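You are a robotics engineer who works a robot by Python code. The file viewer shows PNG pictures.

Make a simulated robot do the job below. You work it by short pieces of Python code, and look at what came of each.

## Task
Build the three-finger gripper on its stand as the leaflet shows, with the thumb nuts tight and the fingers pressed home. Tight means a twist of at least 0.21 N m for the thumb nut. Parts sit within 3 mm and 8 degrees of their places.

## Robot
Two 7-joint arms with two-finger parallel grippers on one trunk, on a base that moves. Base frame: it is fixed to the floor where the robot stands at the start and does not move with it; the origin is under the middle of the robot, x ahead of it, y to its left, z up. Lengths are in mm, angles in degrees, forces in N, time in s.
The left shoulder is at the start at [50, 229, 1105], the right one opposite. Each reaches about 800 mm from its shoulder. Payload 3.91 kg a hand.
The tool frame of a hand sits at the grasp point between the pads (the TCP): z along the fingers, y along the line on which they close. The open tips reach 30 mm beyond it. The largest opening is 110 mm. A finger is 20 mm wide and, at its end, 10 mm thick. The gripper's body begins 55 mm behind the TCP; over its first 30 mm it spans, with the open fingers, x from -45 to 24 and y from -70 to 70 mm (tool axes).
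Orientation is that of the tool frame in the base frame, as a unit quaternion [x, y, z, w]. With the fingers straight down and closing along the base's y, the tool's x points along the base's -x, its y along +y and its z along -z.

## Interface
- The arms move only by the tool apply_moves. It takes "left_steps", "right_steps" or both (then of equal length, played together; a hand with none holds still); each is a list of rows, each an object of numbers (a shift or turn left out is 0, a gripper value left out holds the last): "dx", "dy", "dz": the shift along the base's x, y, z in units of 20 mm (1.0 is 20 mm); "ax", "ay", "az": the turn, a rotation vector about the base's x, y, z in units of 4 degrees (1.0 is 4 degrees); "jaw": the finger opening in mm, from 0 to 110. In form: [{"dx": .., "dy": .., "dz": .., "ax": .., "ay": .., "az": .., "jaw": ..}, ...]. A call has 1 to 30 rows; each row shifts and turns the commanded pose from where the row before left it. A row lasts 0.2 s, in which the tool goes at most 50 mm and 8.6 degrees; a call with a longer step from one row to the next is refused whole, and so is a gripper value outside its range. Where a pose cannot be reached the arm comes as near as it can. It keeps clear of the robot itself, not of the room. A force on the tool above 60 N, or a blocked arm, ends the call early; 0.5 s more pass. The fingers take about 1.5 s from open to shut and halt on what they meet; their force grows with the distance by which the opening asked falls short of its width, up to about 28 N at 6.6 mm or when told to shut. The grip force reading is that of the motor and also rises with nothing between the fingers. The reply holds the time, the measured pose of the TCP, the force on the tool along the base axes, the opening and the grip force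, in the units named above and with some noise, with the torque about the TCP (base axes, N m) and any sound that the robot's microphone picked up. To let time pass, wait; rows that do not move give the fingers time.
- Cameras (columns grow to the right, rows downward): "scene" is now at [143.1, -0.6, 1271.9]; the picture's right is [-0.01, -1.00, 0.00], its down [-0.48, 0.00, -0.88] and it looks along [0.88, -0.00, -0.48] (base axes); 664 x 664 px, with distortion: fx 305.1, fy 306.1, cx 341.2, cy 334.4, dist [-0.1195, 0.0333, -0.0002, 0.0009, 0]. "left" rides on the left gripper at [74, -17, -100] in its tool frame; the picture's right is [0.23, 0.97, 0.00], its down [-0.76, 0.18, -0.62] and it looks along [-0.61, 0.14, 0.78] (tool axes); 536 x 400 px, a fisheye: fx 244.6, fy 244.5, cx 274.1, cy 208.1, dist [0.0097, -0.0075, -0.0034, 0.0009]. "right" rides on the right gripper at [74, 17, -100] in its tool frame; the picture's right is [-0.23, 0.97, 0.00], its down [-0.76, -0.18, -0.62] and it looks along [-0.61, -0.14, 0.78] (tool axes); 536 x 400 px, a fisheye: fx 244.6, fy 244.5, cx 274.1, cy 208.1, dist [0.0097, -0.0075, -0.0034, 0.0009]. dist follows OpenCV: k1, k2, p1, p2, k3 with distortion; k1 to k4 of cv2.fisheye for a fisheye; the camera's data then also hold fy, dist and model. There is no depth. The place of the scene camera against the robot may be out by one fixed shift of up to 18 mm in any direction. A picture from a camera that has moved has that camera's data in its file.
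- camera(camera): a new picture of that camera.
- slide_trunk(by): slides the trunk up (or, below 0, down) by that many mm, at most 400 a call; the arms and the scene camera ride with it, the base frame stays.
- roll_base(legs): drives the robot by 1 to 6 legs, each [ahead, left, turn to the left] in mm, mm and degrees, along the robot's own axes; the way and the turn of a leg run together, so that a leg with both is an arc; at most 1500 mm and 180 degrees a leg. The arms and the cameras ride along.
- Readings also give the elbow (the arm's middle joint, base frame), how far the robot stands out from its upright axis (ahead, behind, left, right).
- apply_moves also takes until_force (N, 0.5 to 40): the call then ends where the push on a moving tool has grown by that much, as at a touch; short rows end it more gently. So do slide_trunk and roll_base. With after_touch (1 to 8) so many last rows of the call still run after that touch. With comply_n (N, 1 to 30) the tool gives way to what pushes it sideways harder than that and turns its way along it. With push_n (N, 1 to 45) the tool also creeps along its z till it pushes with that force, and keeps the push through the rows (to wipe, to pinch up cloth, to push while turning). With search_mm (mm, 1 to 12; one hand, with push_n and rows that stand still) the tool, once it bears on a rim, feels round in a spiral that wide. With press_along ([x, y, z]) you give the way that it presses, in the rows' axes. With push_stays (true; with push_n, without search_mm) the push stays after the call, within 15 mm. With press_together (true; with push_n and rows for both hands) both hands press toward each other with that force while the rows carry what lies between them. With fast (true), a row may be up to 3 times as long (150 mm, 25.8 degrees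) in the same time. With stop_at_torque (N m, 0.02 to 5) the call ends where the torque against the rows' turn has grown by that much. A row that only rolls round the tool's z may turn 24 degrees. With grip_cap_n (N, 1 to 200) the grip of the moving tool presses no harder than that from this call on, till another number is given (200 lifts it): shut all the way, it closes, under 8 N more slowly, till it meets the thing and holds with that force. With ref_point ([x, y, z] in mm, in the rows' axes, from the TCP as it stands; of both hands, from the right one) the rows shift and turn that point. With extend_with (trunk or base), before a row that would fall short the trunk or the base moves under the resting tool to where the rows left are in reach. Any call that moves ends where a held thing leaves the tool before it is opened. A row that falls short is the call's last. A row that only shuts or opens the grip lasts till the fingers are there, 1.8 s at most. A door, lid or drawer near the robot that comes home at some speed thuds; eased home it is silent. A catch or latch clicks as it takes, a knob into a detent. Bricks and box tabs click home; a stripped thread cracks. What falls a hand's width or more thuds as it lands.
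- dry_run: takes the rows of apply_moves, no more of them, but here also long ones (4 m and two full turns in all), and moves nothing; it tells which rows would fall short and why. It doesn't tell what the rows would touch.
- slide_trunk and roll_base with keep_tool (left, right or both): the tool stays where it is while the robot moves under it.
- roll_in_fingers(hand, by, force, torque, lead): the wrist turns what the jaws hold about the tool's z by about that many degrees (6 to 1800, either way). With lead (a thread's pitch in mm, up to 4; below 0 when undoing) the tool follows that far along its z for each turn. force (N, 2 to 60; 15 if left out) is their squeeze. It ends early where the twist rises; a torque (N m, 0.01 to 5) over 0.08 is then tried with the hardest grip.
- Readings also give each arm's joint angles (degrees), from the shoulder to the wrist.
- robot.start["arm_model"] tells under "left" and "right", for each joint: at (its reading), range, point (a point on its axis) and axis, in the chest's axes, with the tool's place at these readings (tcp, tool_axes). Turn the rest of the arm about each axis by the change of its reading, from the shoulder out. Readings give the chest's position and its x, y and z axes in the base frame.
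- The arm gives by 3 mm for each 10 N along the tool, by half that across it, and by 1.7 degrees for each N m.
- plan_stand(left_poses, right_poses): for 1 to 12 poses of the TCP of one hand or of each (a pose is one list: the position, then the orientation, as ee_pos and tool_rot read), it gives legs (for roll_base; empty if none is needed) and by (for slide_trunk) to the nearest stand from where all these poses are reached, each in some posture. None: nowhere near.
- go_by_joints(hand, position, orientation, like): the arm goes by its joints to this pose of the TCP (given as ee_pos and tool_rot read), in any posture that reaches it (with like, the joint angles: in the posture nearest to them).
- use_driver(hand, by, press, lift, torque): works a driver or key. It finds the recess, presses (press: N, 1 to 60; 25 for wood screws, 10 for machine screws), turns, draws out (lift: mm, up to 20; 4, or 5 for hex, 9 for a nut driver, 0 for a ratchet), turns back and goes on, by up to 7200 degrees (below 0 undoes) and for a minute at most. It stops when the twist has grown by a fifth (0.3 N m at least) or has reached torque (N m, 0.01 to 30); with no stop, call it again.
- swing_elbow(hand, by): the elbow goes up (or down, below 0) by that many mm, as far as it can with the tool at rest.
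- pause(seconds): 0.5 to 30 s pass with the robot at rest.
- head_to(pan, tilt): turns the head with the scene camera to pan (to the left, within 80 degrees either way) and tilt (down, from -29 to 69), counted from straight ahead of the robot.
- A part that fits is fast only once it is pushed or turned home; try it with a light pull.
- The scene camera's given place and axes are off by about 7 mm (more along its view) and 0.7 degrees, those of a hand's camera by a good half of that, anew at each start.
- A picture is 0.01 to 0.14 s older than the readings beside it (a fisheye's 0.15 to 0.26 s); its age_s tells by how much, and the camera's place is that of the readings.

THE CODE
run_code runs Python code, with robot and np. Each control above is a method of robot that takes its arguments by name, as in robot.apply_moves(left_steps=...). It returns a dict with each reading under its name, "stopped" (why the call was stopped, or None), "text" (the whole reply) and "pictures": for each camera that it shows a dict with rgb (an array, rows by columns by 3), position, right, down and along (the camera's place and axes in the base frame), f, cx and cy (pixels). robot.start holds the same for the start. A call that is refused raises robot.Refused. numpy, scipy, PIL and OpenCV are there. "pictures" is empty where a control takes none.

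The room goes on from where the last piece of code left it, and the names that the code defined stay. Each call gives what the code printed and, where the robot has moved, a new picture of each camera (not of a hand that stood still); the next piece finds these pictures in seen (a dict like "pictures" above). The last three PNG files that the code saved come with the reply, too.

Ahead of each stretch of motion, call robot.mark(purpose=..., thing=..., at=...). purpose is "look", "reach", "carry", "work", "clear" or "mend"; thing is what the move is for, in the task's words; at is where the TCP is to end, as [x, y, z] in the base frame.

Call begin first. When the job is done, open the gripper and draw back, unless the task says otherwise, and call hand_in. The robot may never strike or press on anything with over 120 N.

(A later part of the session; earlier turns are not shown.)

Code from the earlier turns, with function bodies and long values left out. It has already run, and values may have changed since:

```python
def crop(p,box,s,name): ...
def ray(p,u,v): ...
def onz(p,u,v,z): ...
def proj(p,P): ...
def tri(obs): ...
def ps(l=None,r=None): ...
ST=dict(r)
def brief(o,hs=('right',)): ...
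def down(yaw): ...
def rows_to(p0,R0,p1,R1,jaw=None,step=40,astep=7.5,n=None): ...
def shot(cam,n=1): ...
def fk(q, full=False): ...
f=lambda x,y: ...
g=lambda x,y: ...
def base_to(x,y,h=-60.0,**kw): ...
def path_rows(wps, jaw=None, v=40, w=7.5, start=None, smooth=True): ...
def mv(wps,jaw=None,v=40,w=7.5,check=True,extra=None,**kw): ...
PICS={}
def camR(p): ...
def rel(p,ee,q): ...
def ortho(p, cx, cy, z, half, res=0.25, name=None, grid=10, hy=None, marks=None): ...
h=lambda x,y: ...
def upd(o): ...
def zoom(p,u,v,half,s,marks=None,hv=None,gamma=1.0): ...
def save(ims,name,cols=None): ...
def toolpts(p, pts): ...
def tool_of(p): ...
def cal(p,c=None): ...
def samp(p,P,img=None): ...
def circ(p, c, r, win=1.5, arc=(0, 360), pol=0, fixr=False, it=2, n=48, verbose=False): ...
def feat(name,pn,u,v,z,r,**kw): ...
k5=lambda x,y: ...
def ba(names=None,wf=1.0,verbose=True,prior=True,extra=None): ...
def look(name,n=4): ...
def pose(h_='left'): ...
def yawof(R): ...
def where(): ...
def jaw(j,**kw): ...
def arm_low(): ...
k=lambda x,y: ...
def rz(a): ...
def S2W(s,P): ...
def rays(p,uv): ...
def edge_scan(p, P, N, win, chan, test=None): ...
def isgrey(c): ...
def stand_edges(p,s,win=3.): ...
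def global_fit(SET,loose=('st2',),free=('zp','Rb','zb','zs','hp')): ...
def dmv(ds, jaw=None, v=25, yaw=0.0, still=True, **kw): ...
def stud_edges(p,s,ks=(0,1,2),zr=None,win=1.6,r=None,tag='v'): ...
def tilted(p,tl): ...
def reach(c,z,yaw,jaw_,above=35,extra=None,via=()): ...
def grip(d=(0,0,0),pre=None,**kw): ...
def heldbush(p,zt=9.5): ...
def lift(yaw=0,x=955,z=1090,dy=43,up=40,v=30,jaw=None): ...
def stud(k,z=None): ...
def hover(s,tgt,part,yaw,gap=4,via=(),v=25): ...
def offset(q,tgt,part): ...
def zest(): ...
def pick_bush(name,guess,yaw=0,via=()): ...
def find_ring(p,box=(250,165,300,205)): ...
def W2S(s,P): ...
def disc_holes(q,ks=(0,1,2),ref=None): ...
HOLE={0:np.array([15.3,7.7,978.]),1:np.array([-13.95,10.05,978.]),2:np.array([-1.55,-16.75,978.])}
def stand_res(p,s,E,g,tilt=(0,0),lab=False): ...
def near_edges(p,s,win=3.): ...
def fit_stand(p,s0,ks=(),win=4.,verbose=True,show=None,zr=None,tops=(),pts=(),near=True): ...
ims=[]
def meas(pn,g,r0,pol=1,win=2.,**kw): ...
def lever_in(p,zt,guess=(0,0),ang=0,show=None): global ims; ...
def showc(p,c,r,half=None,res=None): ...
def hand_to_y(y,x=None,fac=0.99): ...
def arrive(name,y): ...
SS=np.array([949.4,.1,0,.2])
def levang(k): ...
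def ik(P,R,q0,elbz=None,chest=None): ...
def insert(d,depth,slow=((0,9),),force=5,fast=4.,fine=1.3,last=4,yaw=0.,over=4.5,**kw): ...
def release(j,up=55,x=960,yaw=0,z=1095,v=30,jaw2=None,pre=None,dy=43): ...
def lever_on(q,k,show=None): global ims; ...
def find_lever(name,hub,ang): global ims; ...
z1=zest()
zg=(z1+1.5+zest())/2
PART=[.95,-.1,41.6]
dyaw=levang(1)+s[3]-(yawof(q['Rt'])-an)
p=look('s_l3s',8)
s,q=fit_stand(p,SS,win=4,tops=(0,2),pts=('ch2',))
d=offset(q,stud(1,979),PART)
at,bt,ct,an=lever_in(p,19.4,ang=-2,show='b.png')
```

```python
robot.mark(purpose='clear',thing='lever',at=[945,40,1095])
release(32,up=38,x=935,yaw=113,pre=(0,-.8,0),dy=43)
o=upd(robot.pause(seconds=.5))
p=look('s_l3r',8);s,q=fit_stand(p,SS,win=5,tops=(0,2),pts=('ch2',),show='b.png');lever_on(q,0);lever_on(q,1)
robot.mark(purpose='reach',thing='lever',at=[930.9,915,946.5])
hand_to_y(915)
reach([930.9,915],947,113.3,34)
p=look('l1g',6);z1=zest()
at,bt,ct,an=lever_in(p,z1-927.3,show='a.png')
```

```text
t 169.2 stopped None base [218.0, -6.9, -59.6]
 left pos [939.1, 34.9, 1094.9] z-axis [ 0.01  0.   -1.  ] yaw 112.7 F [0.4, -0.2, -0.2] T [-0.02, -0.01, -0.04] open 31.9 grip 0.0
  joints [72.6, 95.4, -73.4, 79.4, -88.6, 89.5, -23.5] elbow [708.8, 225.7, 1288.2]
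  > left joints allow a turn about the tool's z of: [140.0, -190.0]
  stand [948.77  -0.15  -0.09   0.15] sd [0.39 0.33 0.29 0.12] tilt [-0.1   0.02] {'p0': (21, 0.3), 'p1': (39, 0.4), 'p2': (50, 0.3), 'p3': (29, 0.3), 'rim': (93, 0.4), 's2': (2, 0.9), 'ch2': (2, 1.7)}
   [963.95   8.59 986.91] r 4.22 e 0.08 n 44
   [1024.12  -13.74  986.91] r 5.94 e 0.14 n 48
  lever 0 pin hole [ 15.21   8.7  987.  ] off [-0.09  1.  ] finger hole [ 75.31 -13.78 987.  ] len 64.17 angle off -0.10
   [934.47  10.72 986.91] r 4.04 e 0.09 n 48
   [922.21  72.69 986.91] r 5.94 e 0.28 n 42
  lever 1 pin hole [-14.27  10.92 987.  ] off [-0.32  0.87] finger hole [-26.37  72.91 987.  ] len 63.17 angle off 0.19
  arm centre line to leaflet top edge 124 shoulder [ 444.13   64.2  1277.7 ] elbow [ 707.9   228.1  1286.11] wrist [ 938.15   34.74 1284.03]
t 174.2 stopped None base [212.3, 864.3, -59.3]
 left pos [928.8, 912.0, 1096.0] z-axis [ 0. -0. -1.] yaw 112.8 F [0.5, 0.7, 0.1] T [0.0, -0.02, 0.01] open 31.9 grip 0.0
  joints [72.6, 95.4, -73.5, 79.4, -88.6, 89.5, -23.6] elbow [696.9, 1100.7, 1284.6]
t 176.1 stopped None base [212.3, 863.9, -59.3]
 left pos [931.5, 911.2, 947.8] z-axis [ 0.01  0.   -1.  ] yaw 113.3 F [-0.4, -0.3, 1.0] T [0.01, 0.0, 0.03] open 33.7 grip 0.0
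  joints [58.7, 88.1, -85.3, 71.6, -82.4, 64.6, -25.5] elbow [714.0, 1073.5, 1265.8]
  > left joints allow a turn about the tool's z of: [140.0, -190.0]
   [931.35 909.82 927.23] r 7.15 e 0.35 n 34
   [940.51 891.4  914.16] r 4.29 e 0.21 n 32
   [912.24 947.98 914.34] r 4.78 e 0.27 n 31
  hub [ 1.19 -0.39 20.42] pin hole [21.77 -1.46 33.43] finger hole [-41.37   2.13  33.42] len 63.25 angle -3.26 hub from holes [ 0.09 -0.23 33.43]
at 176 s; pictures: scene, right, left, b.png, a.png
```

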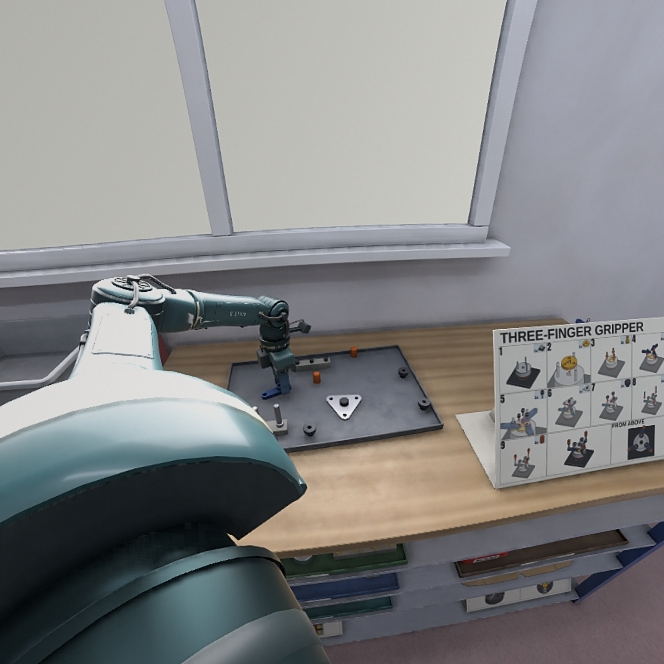

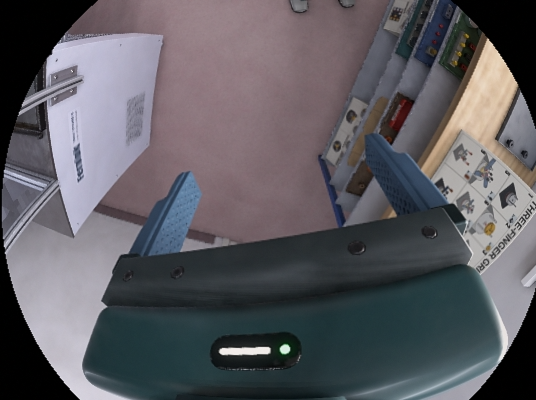

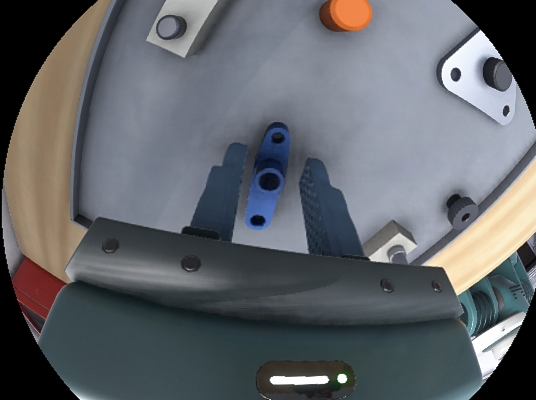

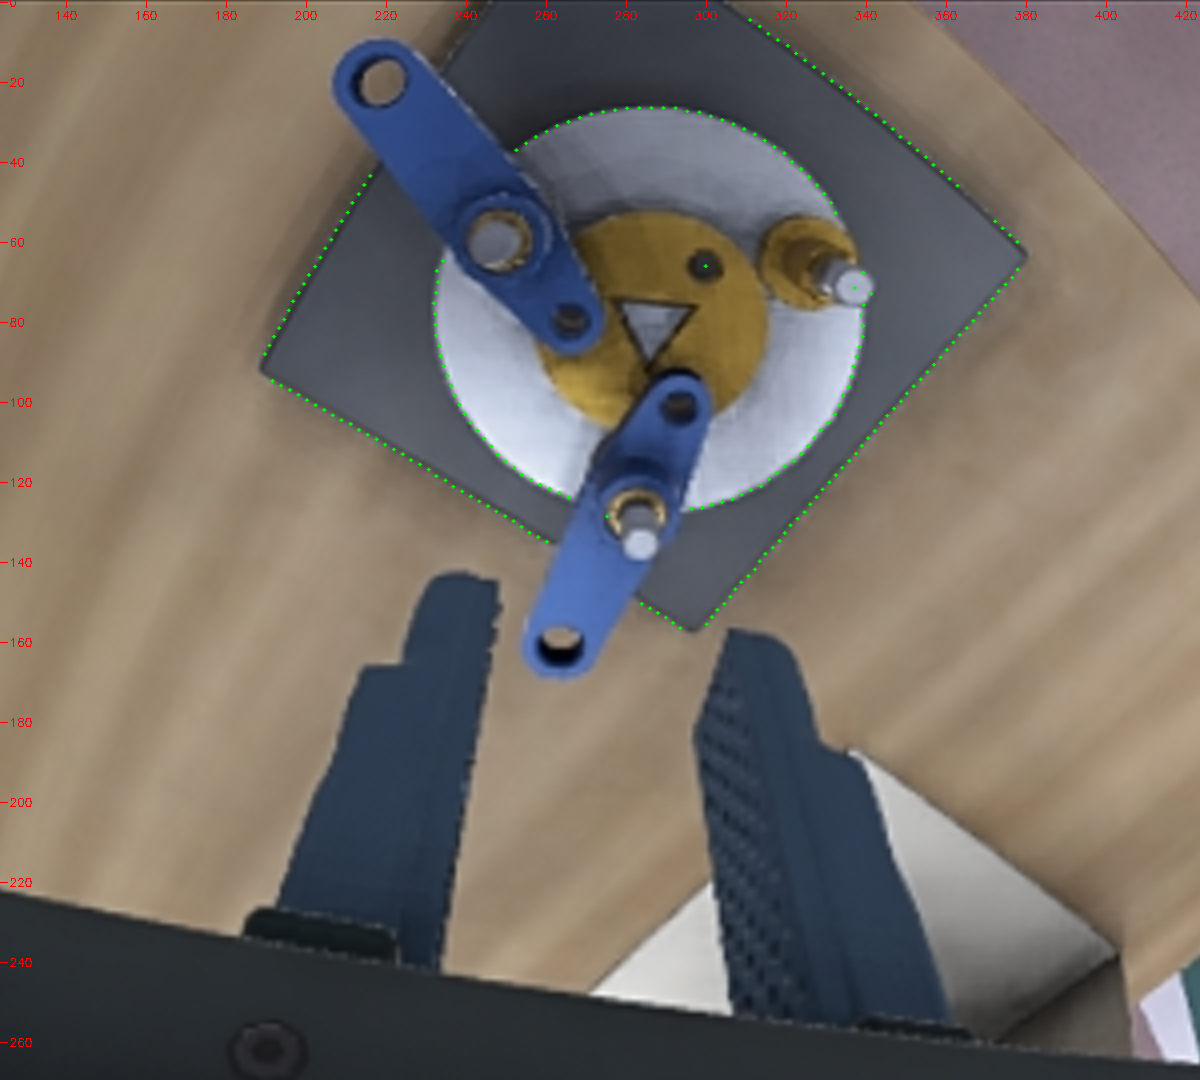

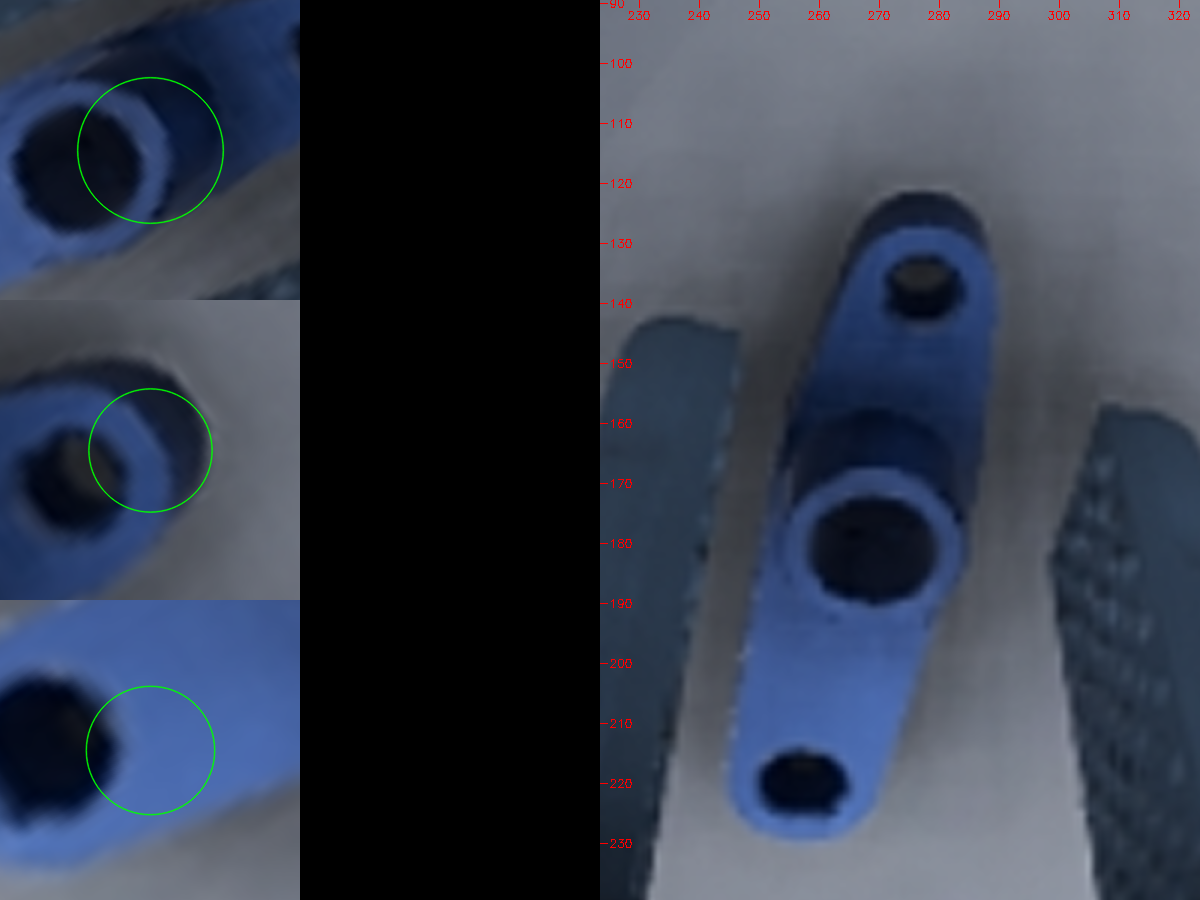

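```python
def px2tool(p,u,v,z):
    d=p['Rt'].T@ray(p,u,v);c=p['Rt'].T@(p['position']-p['t']);return c+d*(z-c[2])/d[2]
g=px2tool(p,269,181,z1-927.3)
at,bt,ct,an=lever_in(p,z1-927.3,guess=g[:2])
L=np.linalg.norm(bt-ct);assert 63.5<L<65.2 and abs(an)<1.5
dz=-1.0
d=p['Rt']@[at[0]+.8,at[1],0]*[1,1,0]+[0,0,dz]
o=upd(robot.apply_moves(left_steps=[dict(dx=d[0]/20,dy=d[1]/20,dz=d[2]/20,jaw=32.),dict(dz=0.),dict(jaw=0.)]));brief(o,('left',))
zg=(z1+dz+zest())/2;print(zg)
assert 15.5<ST['left_opening']<18
robot.mark(purpose='carry',thing='lever',at=[931,-31,1020])
t,R=pose();bx,by,bh=ST['robot x, y, heading']
o=mv([(t+[0,0,45],down(122)),([930-215+bx,by+30,1095],down(219))],v=30,w=8)
at,bt,ct,an=lever_in(look('l1i',6),zg-927.3,show='a.png')
arm_low()
```

```text
[929.5  916.99 927.25] r 6.21 e 0.09 n 48
   [938.41 896.49 914.18] r 3.54 e 0.10 n 47
   [912.44 955.84 914.37] r 5.23 e 0.09 n 42
  hub [-6.13 -1.53 20.43] pin hole [16.27 -1.56 33.43] finger hole [-48.51  -1.16  33.43] len 64.78 angle -0.35 hub from holes [-5.98 -1.42 33.43]
t 177.7 stopped None base [212.3, 863.9, -59.3]
 left pos [931.7, 917.4, 947.7] z-axis [ 0.  0. -1.] yaw 113.3 F [0.4, 0.7, 0.2] T [0.02, 0.02, -0.03] open 16.9 grip 28.0
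  joints [58.3, 88.8, -85.5, 71.7, -81.7, 64.0, -26.3] elbow [710.4, 1078.2, 1266.2]
  > left joints allow a turn about the tool's z of: [140.0, -190.0]
946.966151182243
t 181.1 stopped None base [212.3, 863.9, -59.3]
 left pos [927.0, 894.0, 1095.4] z-axis [ 0.  0. -1.] yaw -141.2 F [-0.8, 0.3, -0.7] T [0.04, 0.0, -0.02] open 16.9 grip 28.0
  joints [65.4, 93.5, -65.9, 79.3, -88.7, 89.8, 84.3] elbow [700.3, 1094.0, 1289.2]
  > left joints allow a turn about the tool's z of: [250.0, -80.0]
   [ 926.05  894.13 1075.6 ] r 6.19 e 0.17 n 43
   [ 943.29  908.38 1062.7 ] r 3.81 e 0.08 n 47
   [ 893.62  865.36 1062.4 ] r 4.52 e 0.22 n 44
  hub [-0.45  0.04 19.66] pin hole [21.85 -0.29 32.66] finger hole [-43.82   2.17  32.66] len 65.71 angle -2.15 hub from holes [-0.71  0.55 32.66]
  arm centre line to leaflet top edge 124 shoulder [ 434.12  938.09 1277.98] elbow [ 702.94 1093.68 1285.63] wrist [ 927.35  893.53 1285.23]
at 181 s; pictures: scene, left, a.png
```

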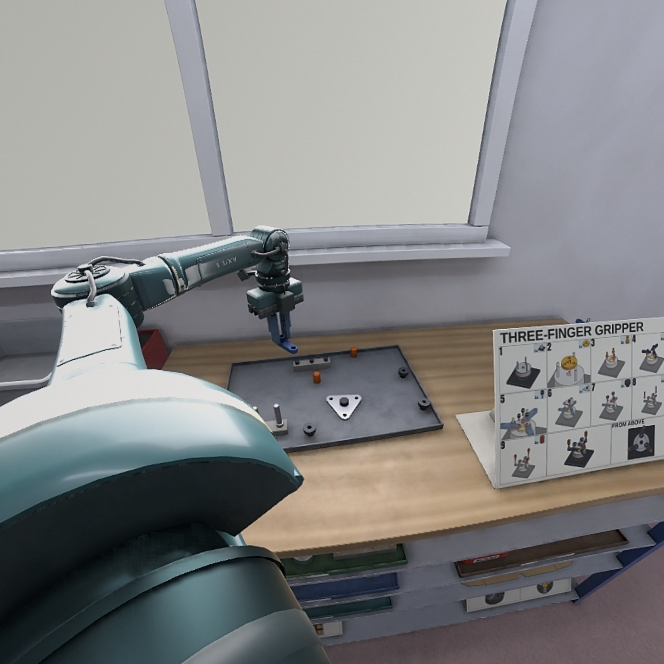

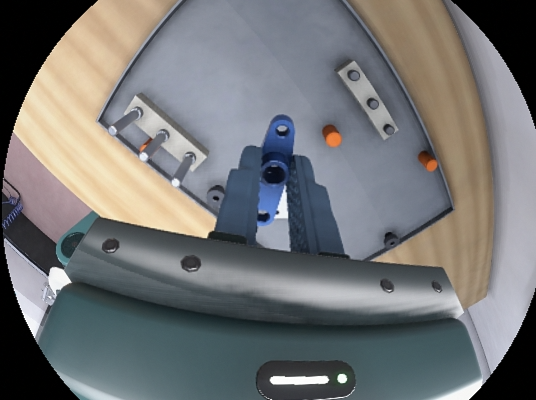

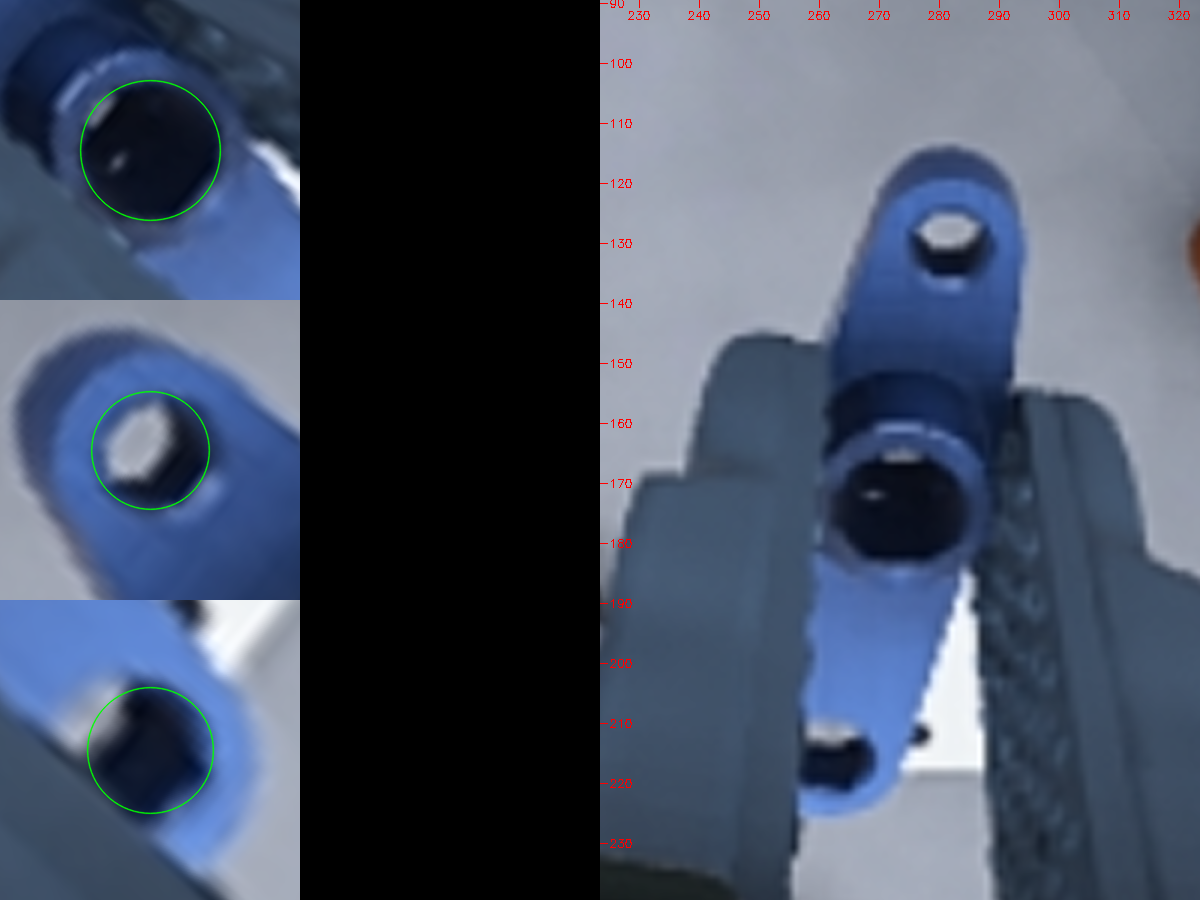

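```python
def hubang(at,bt): return np.degrees(np.arctan2(*(bt-at)[1::-1]))
PART=[-.2,0,41.7]
p=arrive('s_l1',-22)
at,bt,ct,an=lever_in(p,19.6);an=hubang(at,bt);print(an)
hover(SS,stud(2),PART,levang(2)+.2+an)
p=look('s_l1h',8);s,q=fit_stand(p,SS,win=6,tops=(1,0),pts=('ch2',),show='a.png');d=offset(q,stud(2),PART)
at,bt,ct,an=lever_in(p,19.6,show='b.png');an=hubang(at,bt);print(an)
disc_holes(q,(2,),ref=HOLE)
dyaw=(levang(2)+s[3]-(yawof(q['Rt'])-an)+180)%360-180;print('dyaw',dyaw)
```

```text
arm centre line to leaflet top edge 124 shoulder [ 434.12  938.09 1277.98] elbow [ 702.94 1093.68 1285.63] wrist [ 927.35  893.53 1285.23]
t 186.2 stopped None base [208.5, -33.6, -59.1]
 left pos [927.8, 1.4, 1095.7] z-axis [ 0.  0. -1.] yaw -141.1 F [-0.8, 0.0, 0.2] T [-0.01, -0.01, -0.03] open 16.9 grip 27.9
  joints [65.4, 93.5, -66.0, 79.4, -88.7, 89.8, 84.3] elbow [698.7, 197.2, 1286.7]
   [ 925.09    1.53 1076.11] r 6.31 e 0.11 n 45
   [ 942.18   16.16 1063.16] r 3.80 e 0.12 n 47
   [ 893.33  -27.28 1063.01] r 4.30 e 0.17 n 40
  hub [-0.64  0.05 19.6 ] pin hole [21.81 -0.51 32.6 ] finger hole [-43.48   2.42  32.59] len 65.36 angle -2.57 hub from holes [-0.61  0.5  32.6 ]
-1.4284402353976067
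t 187.4 stopped None base [208.5, -33.7, -59.1]
 left pos [931.9, -30.9, 1062.6] z-axis [-0.  0. -1.] yaw -140.0 F [-0.2, 1.6, 0.7] T [0.0, 0.0, -0.04] open 16.9 grip 28.0
  joints [63.3, 87.7, -66.8, 75.9, -90.3, 86.5, 87.2] elbow [712.9, 175.2, 1272.2]
  > left joints allow a turn about the tool's z of: [260.0, -80.0]
  stand [949.76  -0.45  -0.32   0.3 ] sd [0.26 0.26 0.25 0.13] tilt [ 0.01 -0.01] {'p0': (11, 0.5), 'p1': (21, 0.3), 'p2': (41, 0.3), 'p3': (33, 0.6), 'rim': (85, 0.6), 's1': (2, 0.8), 'ch2': (2, 0.7)}
  offset to target [-0.37 -0.33 -2.48] tool yaw rel -140.29 lean [0.12 0.13]
   [ 931.91  -31.78 1042.68] r 6.31 e 0.09 n 45
   [ 948.79  -17.02 1029.74] r 3.66 e 0.14 n 47
   [ 900.73  -60.13 1029.55] r 4.74 e 0.10 n 26
  hub [-0.65  0.04 19.6 ] pin hole [21.73 -0.4  32.6 ] finger hole [-42.8    1.72  32.6 ] len 64.56 angle -1.89 hub from holes [-0.43  0.33 32.6 ]
-1.138829620415578
   hole 2 [ -1.44 -16.73 978.  ] vs [0.11 0.02 0.  ] 4.21 0.09 44
dyaw 0.40303263509429144
at 187 s; pictures: scene, right, left, a.png, b.png
```

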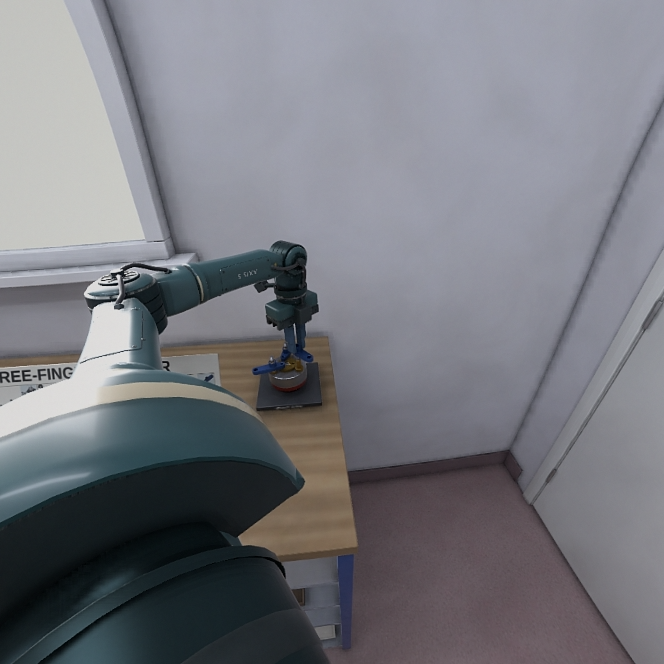

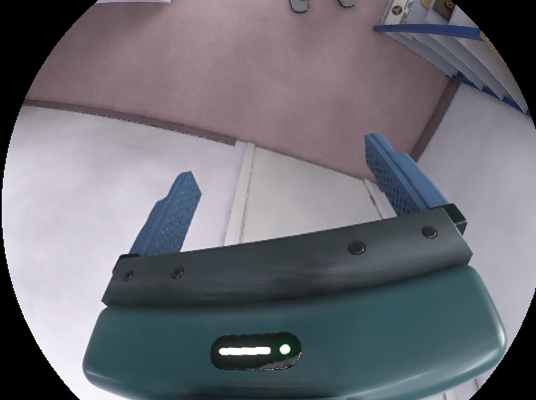

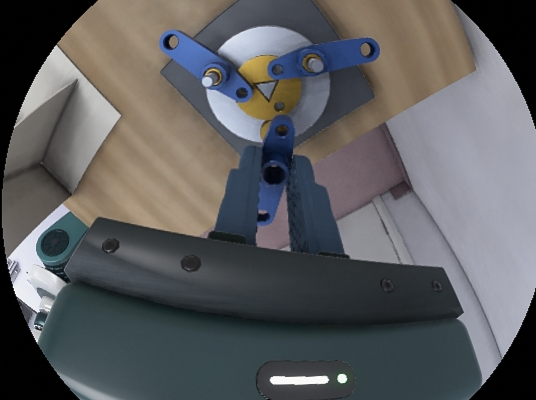

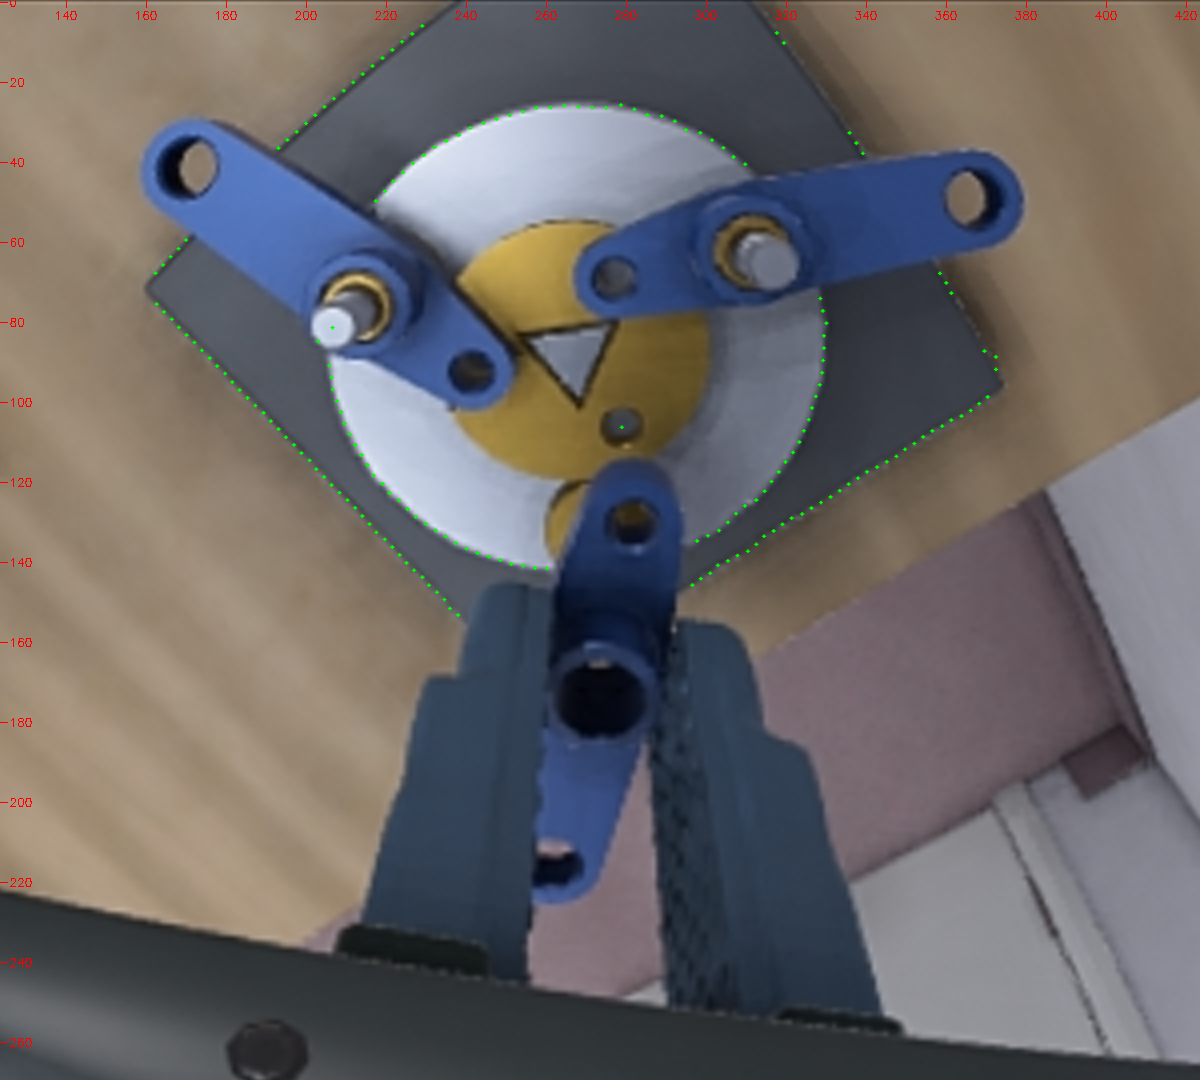

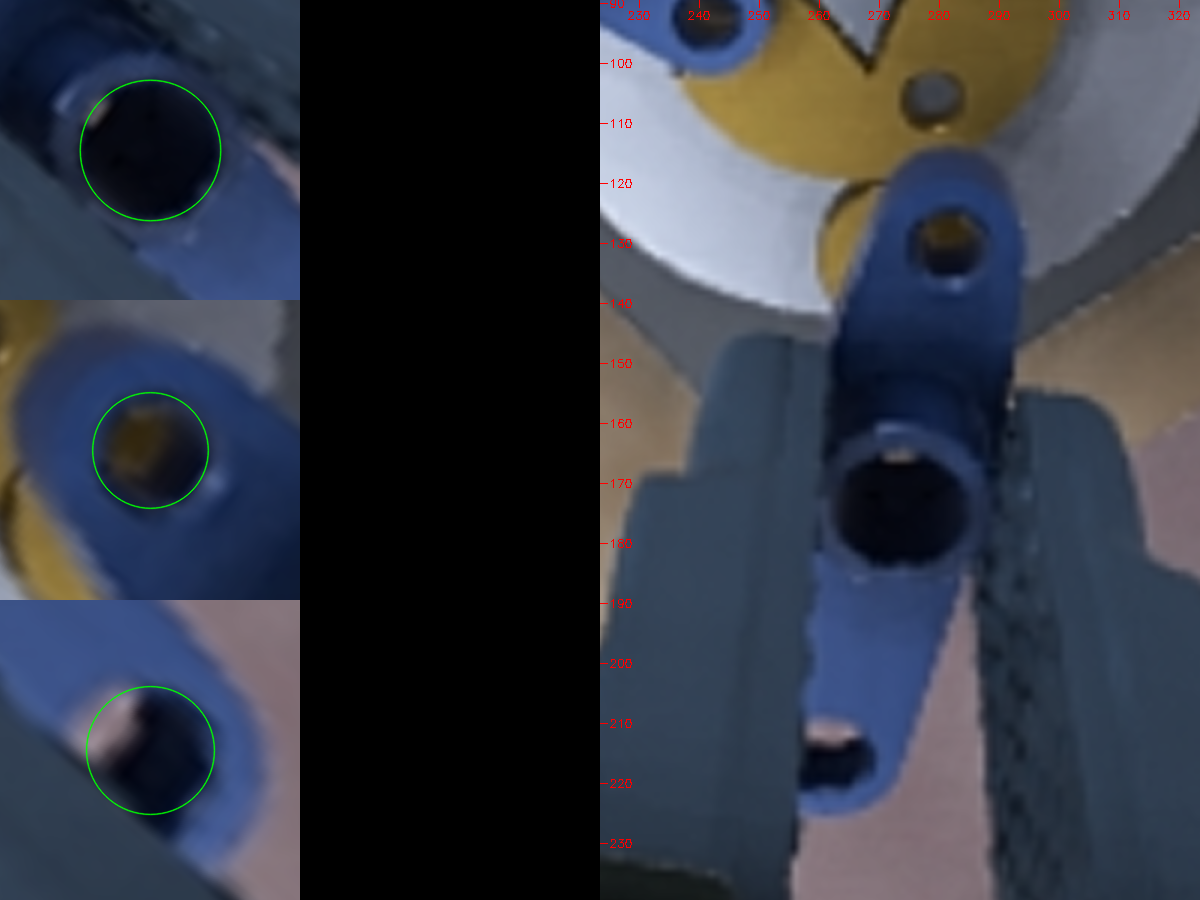

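```python
o=insert(d+[.15,.1,0],-d[2]+1018.4-979,slow=((-d[2]+15,-d[2]+22),),yaw=dyaw)
p=look('s_l1s',8);s,q=fit_stand(p,SS,win=4,tops=(0,1));d=offset(q,stud(2,979),PART)
at,bt,ct,an=lever_in(p,19.4,ang=-1,show='b.png')
for nm,v in (('pin',bt),('finger',ct)): print(nm,W2S(s,q['t']+q['Rt']@v))
print(HOLE[2])
```

```text
t 192.2 stopped stopped in row 22 (left hand): the force on the tool changed by as much as was asked; the commanded pose now lies on the row's line, as far along as the tool got base [208.5, -33.8, -59.1]
 left pos [931.9, -29.2, 1021.3] z-axis [-0.  0. -1.] yaw -139.5 F [0.3, -0.1, 0.2] T [-0.03, -0.02, 0.02] open 16.9 grip 28.1
  joints [59.0, 86.4, -69.2, 74.6, -89.2, 79.8, 87.4] elbow [716.4, 168.3, 1264.0]
  > left joints allow a turn about the tool's z of: [260.0, -80.0]
  > stopped in row 22 (left hand): the force on the tool changed by as much as was asked; the commanded pose now lies on the row's line, as far along as the tool got
  went down 41.2 of 41.9 expected
  stand [948.55  -0.04   0.2    0.34] sd [0.19 0.31 0.19 0.13] tilt [0.06 0.  ] {'p0': (14, 0.6), 'p1': (16, 0.2), 'p2': (40, 0.2), 'p3': (28, 0.6), 'rim': (76, 0.9), 's1': (2, 1.2)}
  offset to target [-0.45  0.01 -0.2 ] tool yaw rel -139.76 lean [0.07 0.14]
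   [ 930.89  -31.61 1001.76] r 4.58 e 0.21 n 38
   [947.57 -16.89 988.8 ] r 3.68 e 0.09 n 47
   [899.95 -60.11 988.68] r 4.87 e 0.13 n 26
  hub [-0.46 -0.1  19.4 ] pin hole [21.75 -0.43 32.4 ] finger hole [-42.53   1.43  32.4 ] len 64.31 angle -1.66 hub from holes [-0.33  0.21 32.4 ]
pin [[ -1.08 -16.71 988.56]]
finger [[-48.95 -59.65 988.39]]
[ -1.55 -16.75 978.  ]
at 192 s; pictures: scene, left, b.png
```

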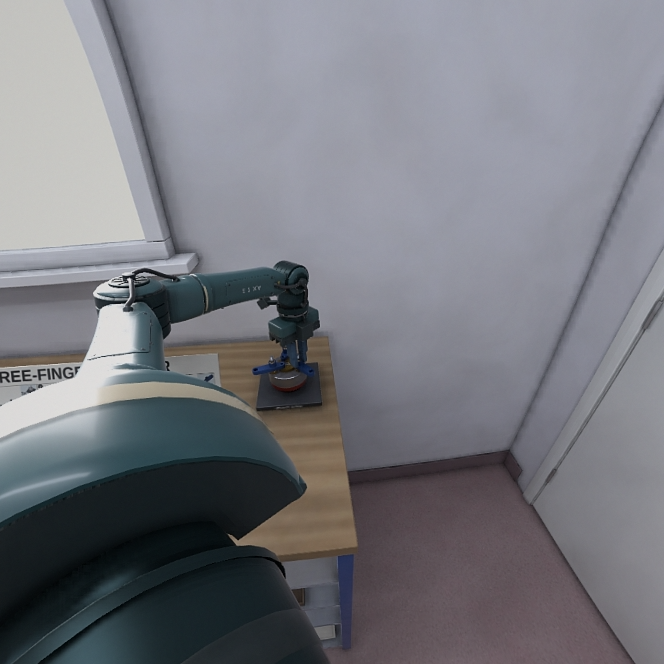

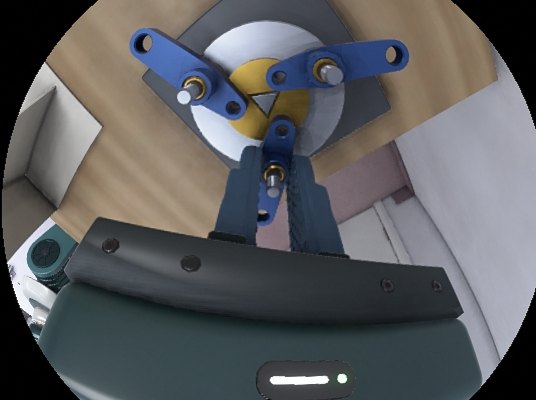

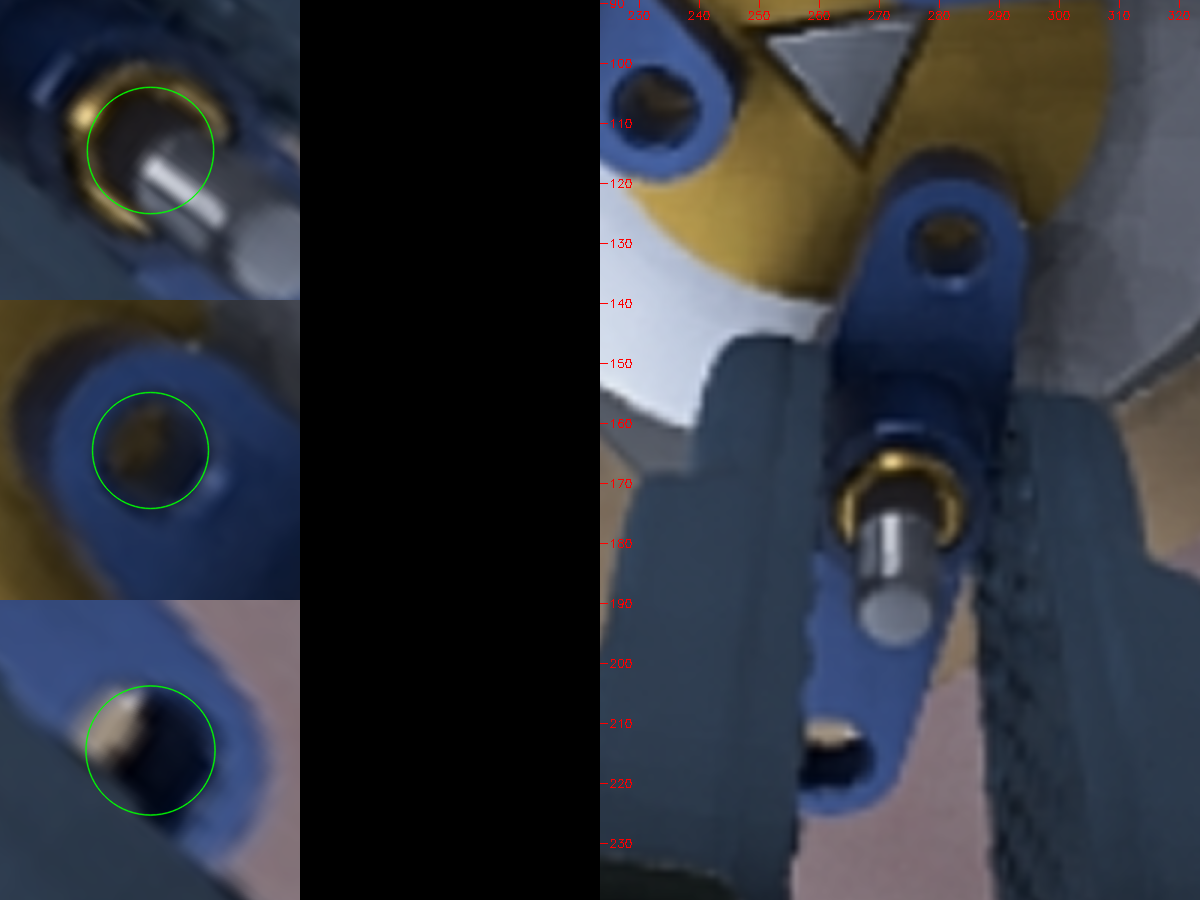

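```python
robot.mark(purpose='clear',thing='lever',at=[965,10,1095])
release(30,up=38,x=970,yaw=101,pre=(-.35,0,0),dy=55,jaw2=24)
o=upd(robot.pause(seconds=.5))
p=look('s_l1r',8);s,q=fit_stand(p,SS,win=5,tops=(0,1,2),show='b.png')
def lever_on(q,k,zt=988.6):
    global ims;ims=[];s=q['s']
    a=W2S(s,meas(q,S2W(s,HOLE[k]*[1,1,0]+[0,0,zt])[0],3.7))[0]
    f0=stud(k,zt)+rz(levang(k))@[42.2,0,0]
    b=W2S(s,meas(q,S2W(s,f0)[0],5.7,win=3))[0]
    print('  lever',k,'pin hole',a,'off',a[:2]-HOLE[k][:2],'finger hole',b,'len %.2f'%np.linalg.norm(a-b),'angle off %.2f'%((np.degrees(np.arctan2(*(b-a)[1::-1]))-levang(k)+180)%360-180))
    return a,b
for k_ in range(3): lever_on(q,k_)
ims=[ortho(PICS[n],1012,845,937,30,.12,hy=65) for n in ('l1g','b1ag','b2a','l1i')]
save(ims,'a.png',2)
```

```text
t 196.8 stopped None base [208.5, -33.7, -59.1]
 left pos [965.2, 22.6, 1095.8] z-axis [-0.01 -0.   -1.  ] yaw 100.7 F [0.7, 0.7, 0.6] T [-0.02, -0.01, -0.02] open 24.0 grip 0.0
  joints [61.1, 89.5, -59.3, 66.5, -90.7, 91.7, -43.2] elbow [711.8, 183.3, 1278.5]
  > left joints allow a turn about the tool's z of: [130.0, -210.0]
  stand [947.51   0.5    0.17   0.17] sd [0.36 0.26 0.32 0.12] tilt [-0.12  0.04] {'p0': (10, 0.8), 'p1': (33, 0.5), 'p2': (38, 0.4), 'p3': (30, 0.3), 'rim': (72, 0.3), 's0': (2, 1.3), 's2': (2, 0.4)}
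   [962.98   9.14 988.77] r 4.15 e 0.08 n 48
   [1022.83  -13.26  988.77] r 5.80 e 0.13 n 48
  lever 0 pin hole [ 15.5   8.6 988.6] off [0.2 0.9] finger hole [ 75.28 -13.98 988.6 ] len 63.90 angle off -0.29
   [933.6   11.05 988.77] r 3.94 e 0.10 n 48
   [921.82  72.19 988.77] r 6.31 e 0.13 n 31
  lever 1 pin hole [-13.88  10.6  988.6 ] off [0.07 0.55] finger hole [-25.47  71.78 988.6 ] len 62.27 angle off -0.12
   [946.27 -16.82 988.77] r 4.00 e 0.09 n 48
   [897.97 -59.31 988.77] r 6.00 e 0.14 n 47
  lever 2 pin hole [ -1.29 -17.32 988.6 ] off [ 0.26 -0.57] finger hole [-49.72 -59.65 988.6 ] len 64.33 angle off -0.09
at 197 s; pictures: scene, left, b.png
```

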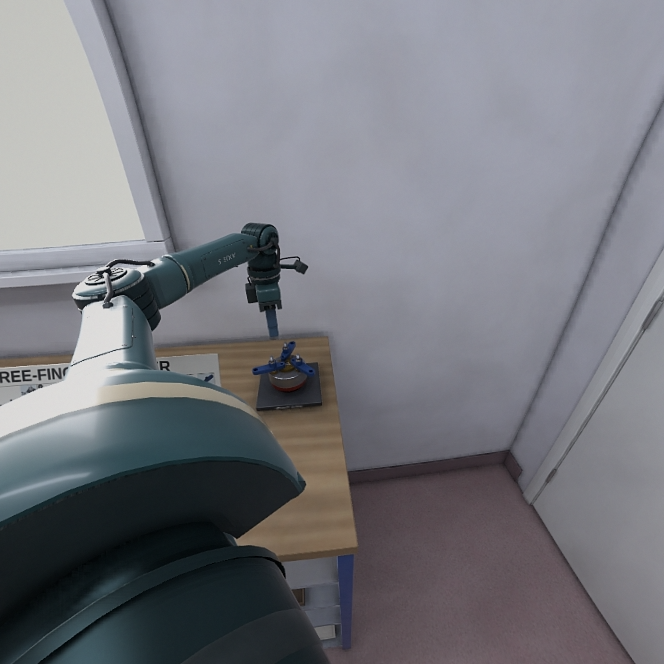

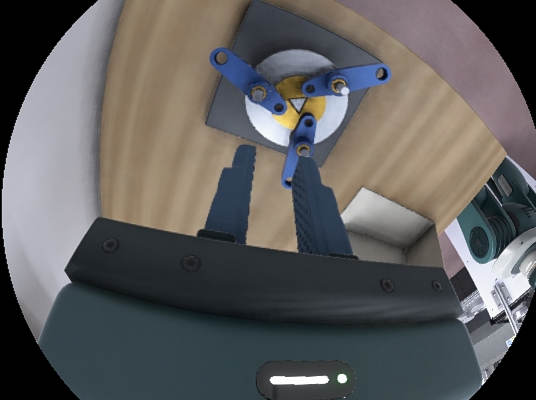

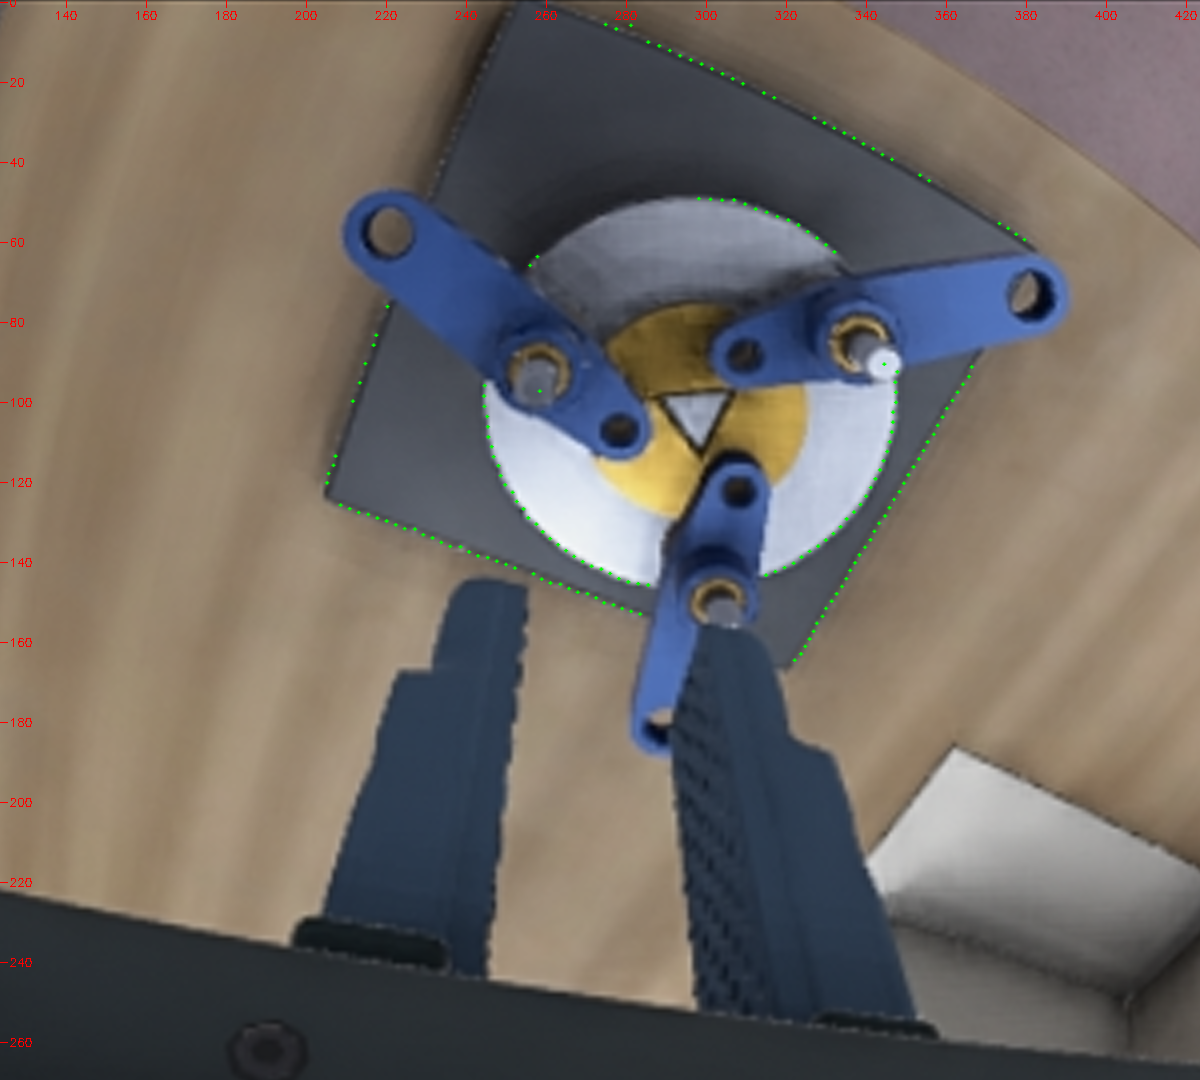

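```python
ims=[ortho(PICS[n],1012,845,937,30,.15,hy=65) for n in ('l1g','b1ag','b2a','l1i')]
save(ims,'a.png',2)
pp=PICS['b1ag'];u=proj(pp,[1012,871,930])[0];pq=PICS['l1g'];u2=proj(pq,[1012,871,930])[0]
save([zoom(pp,u[0],u[1],40,8),zoom(pq,u2[0],u2[1]+5,40,8)],'b.png')
```

```text
at 197 s; pictures: a.png, b.png
```

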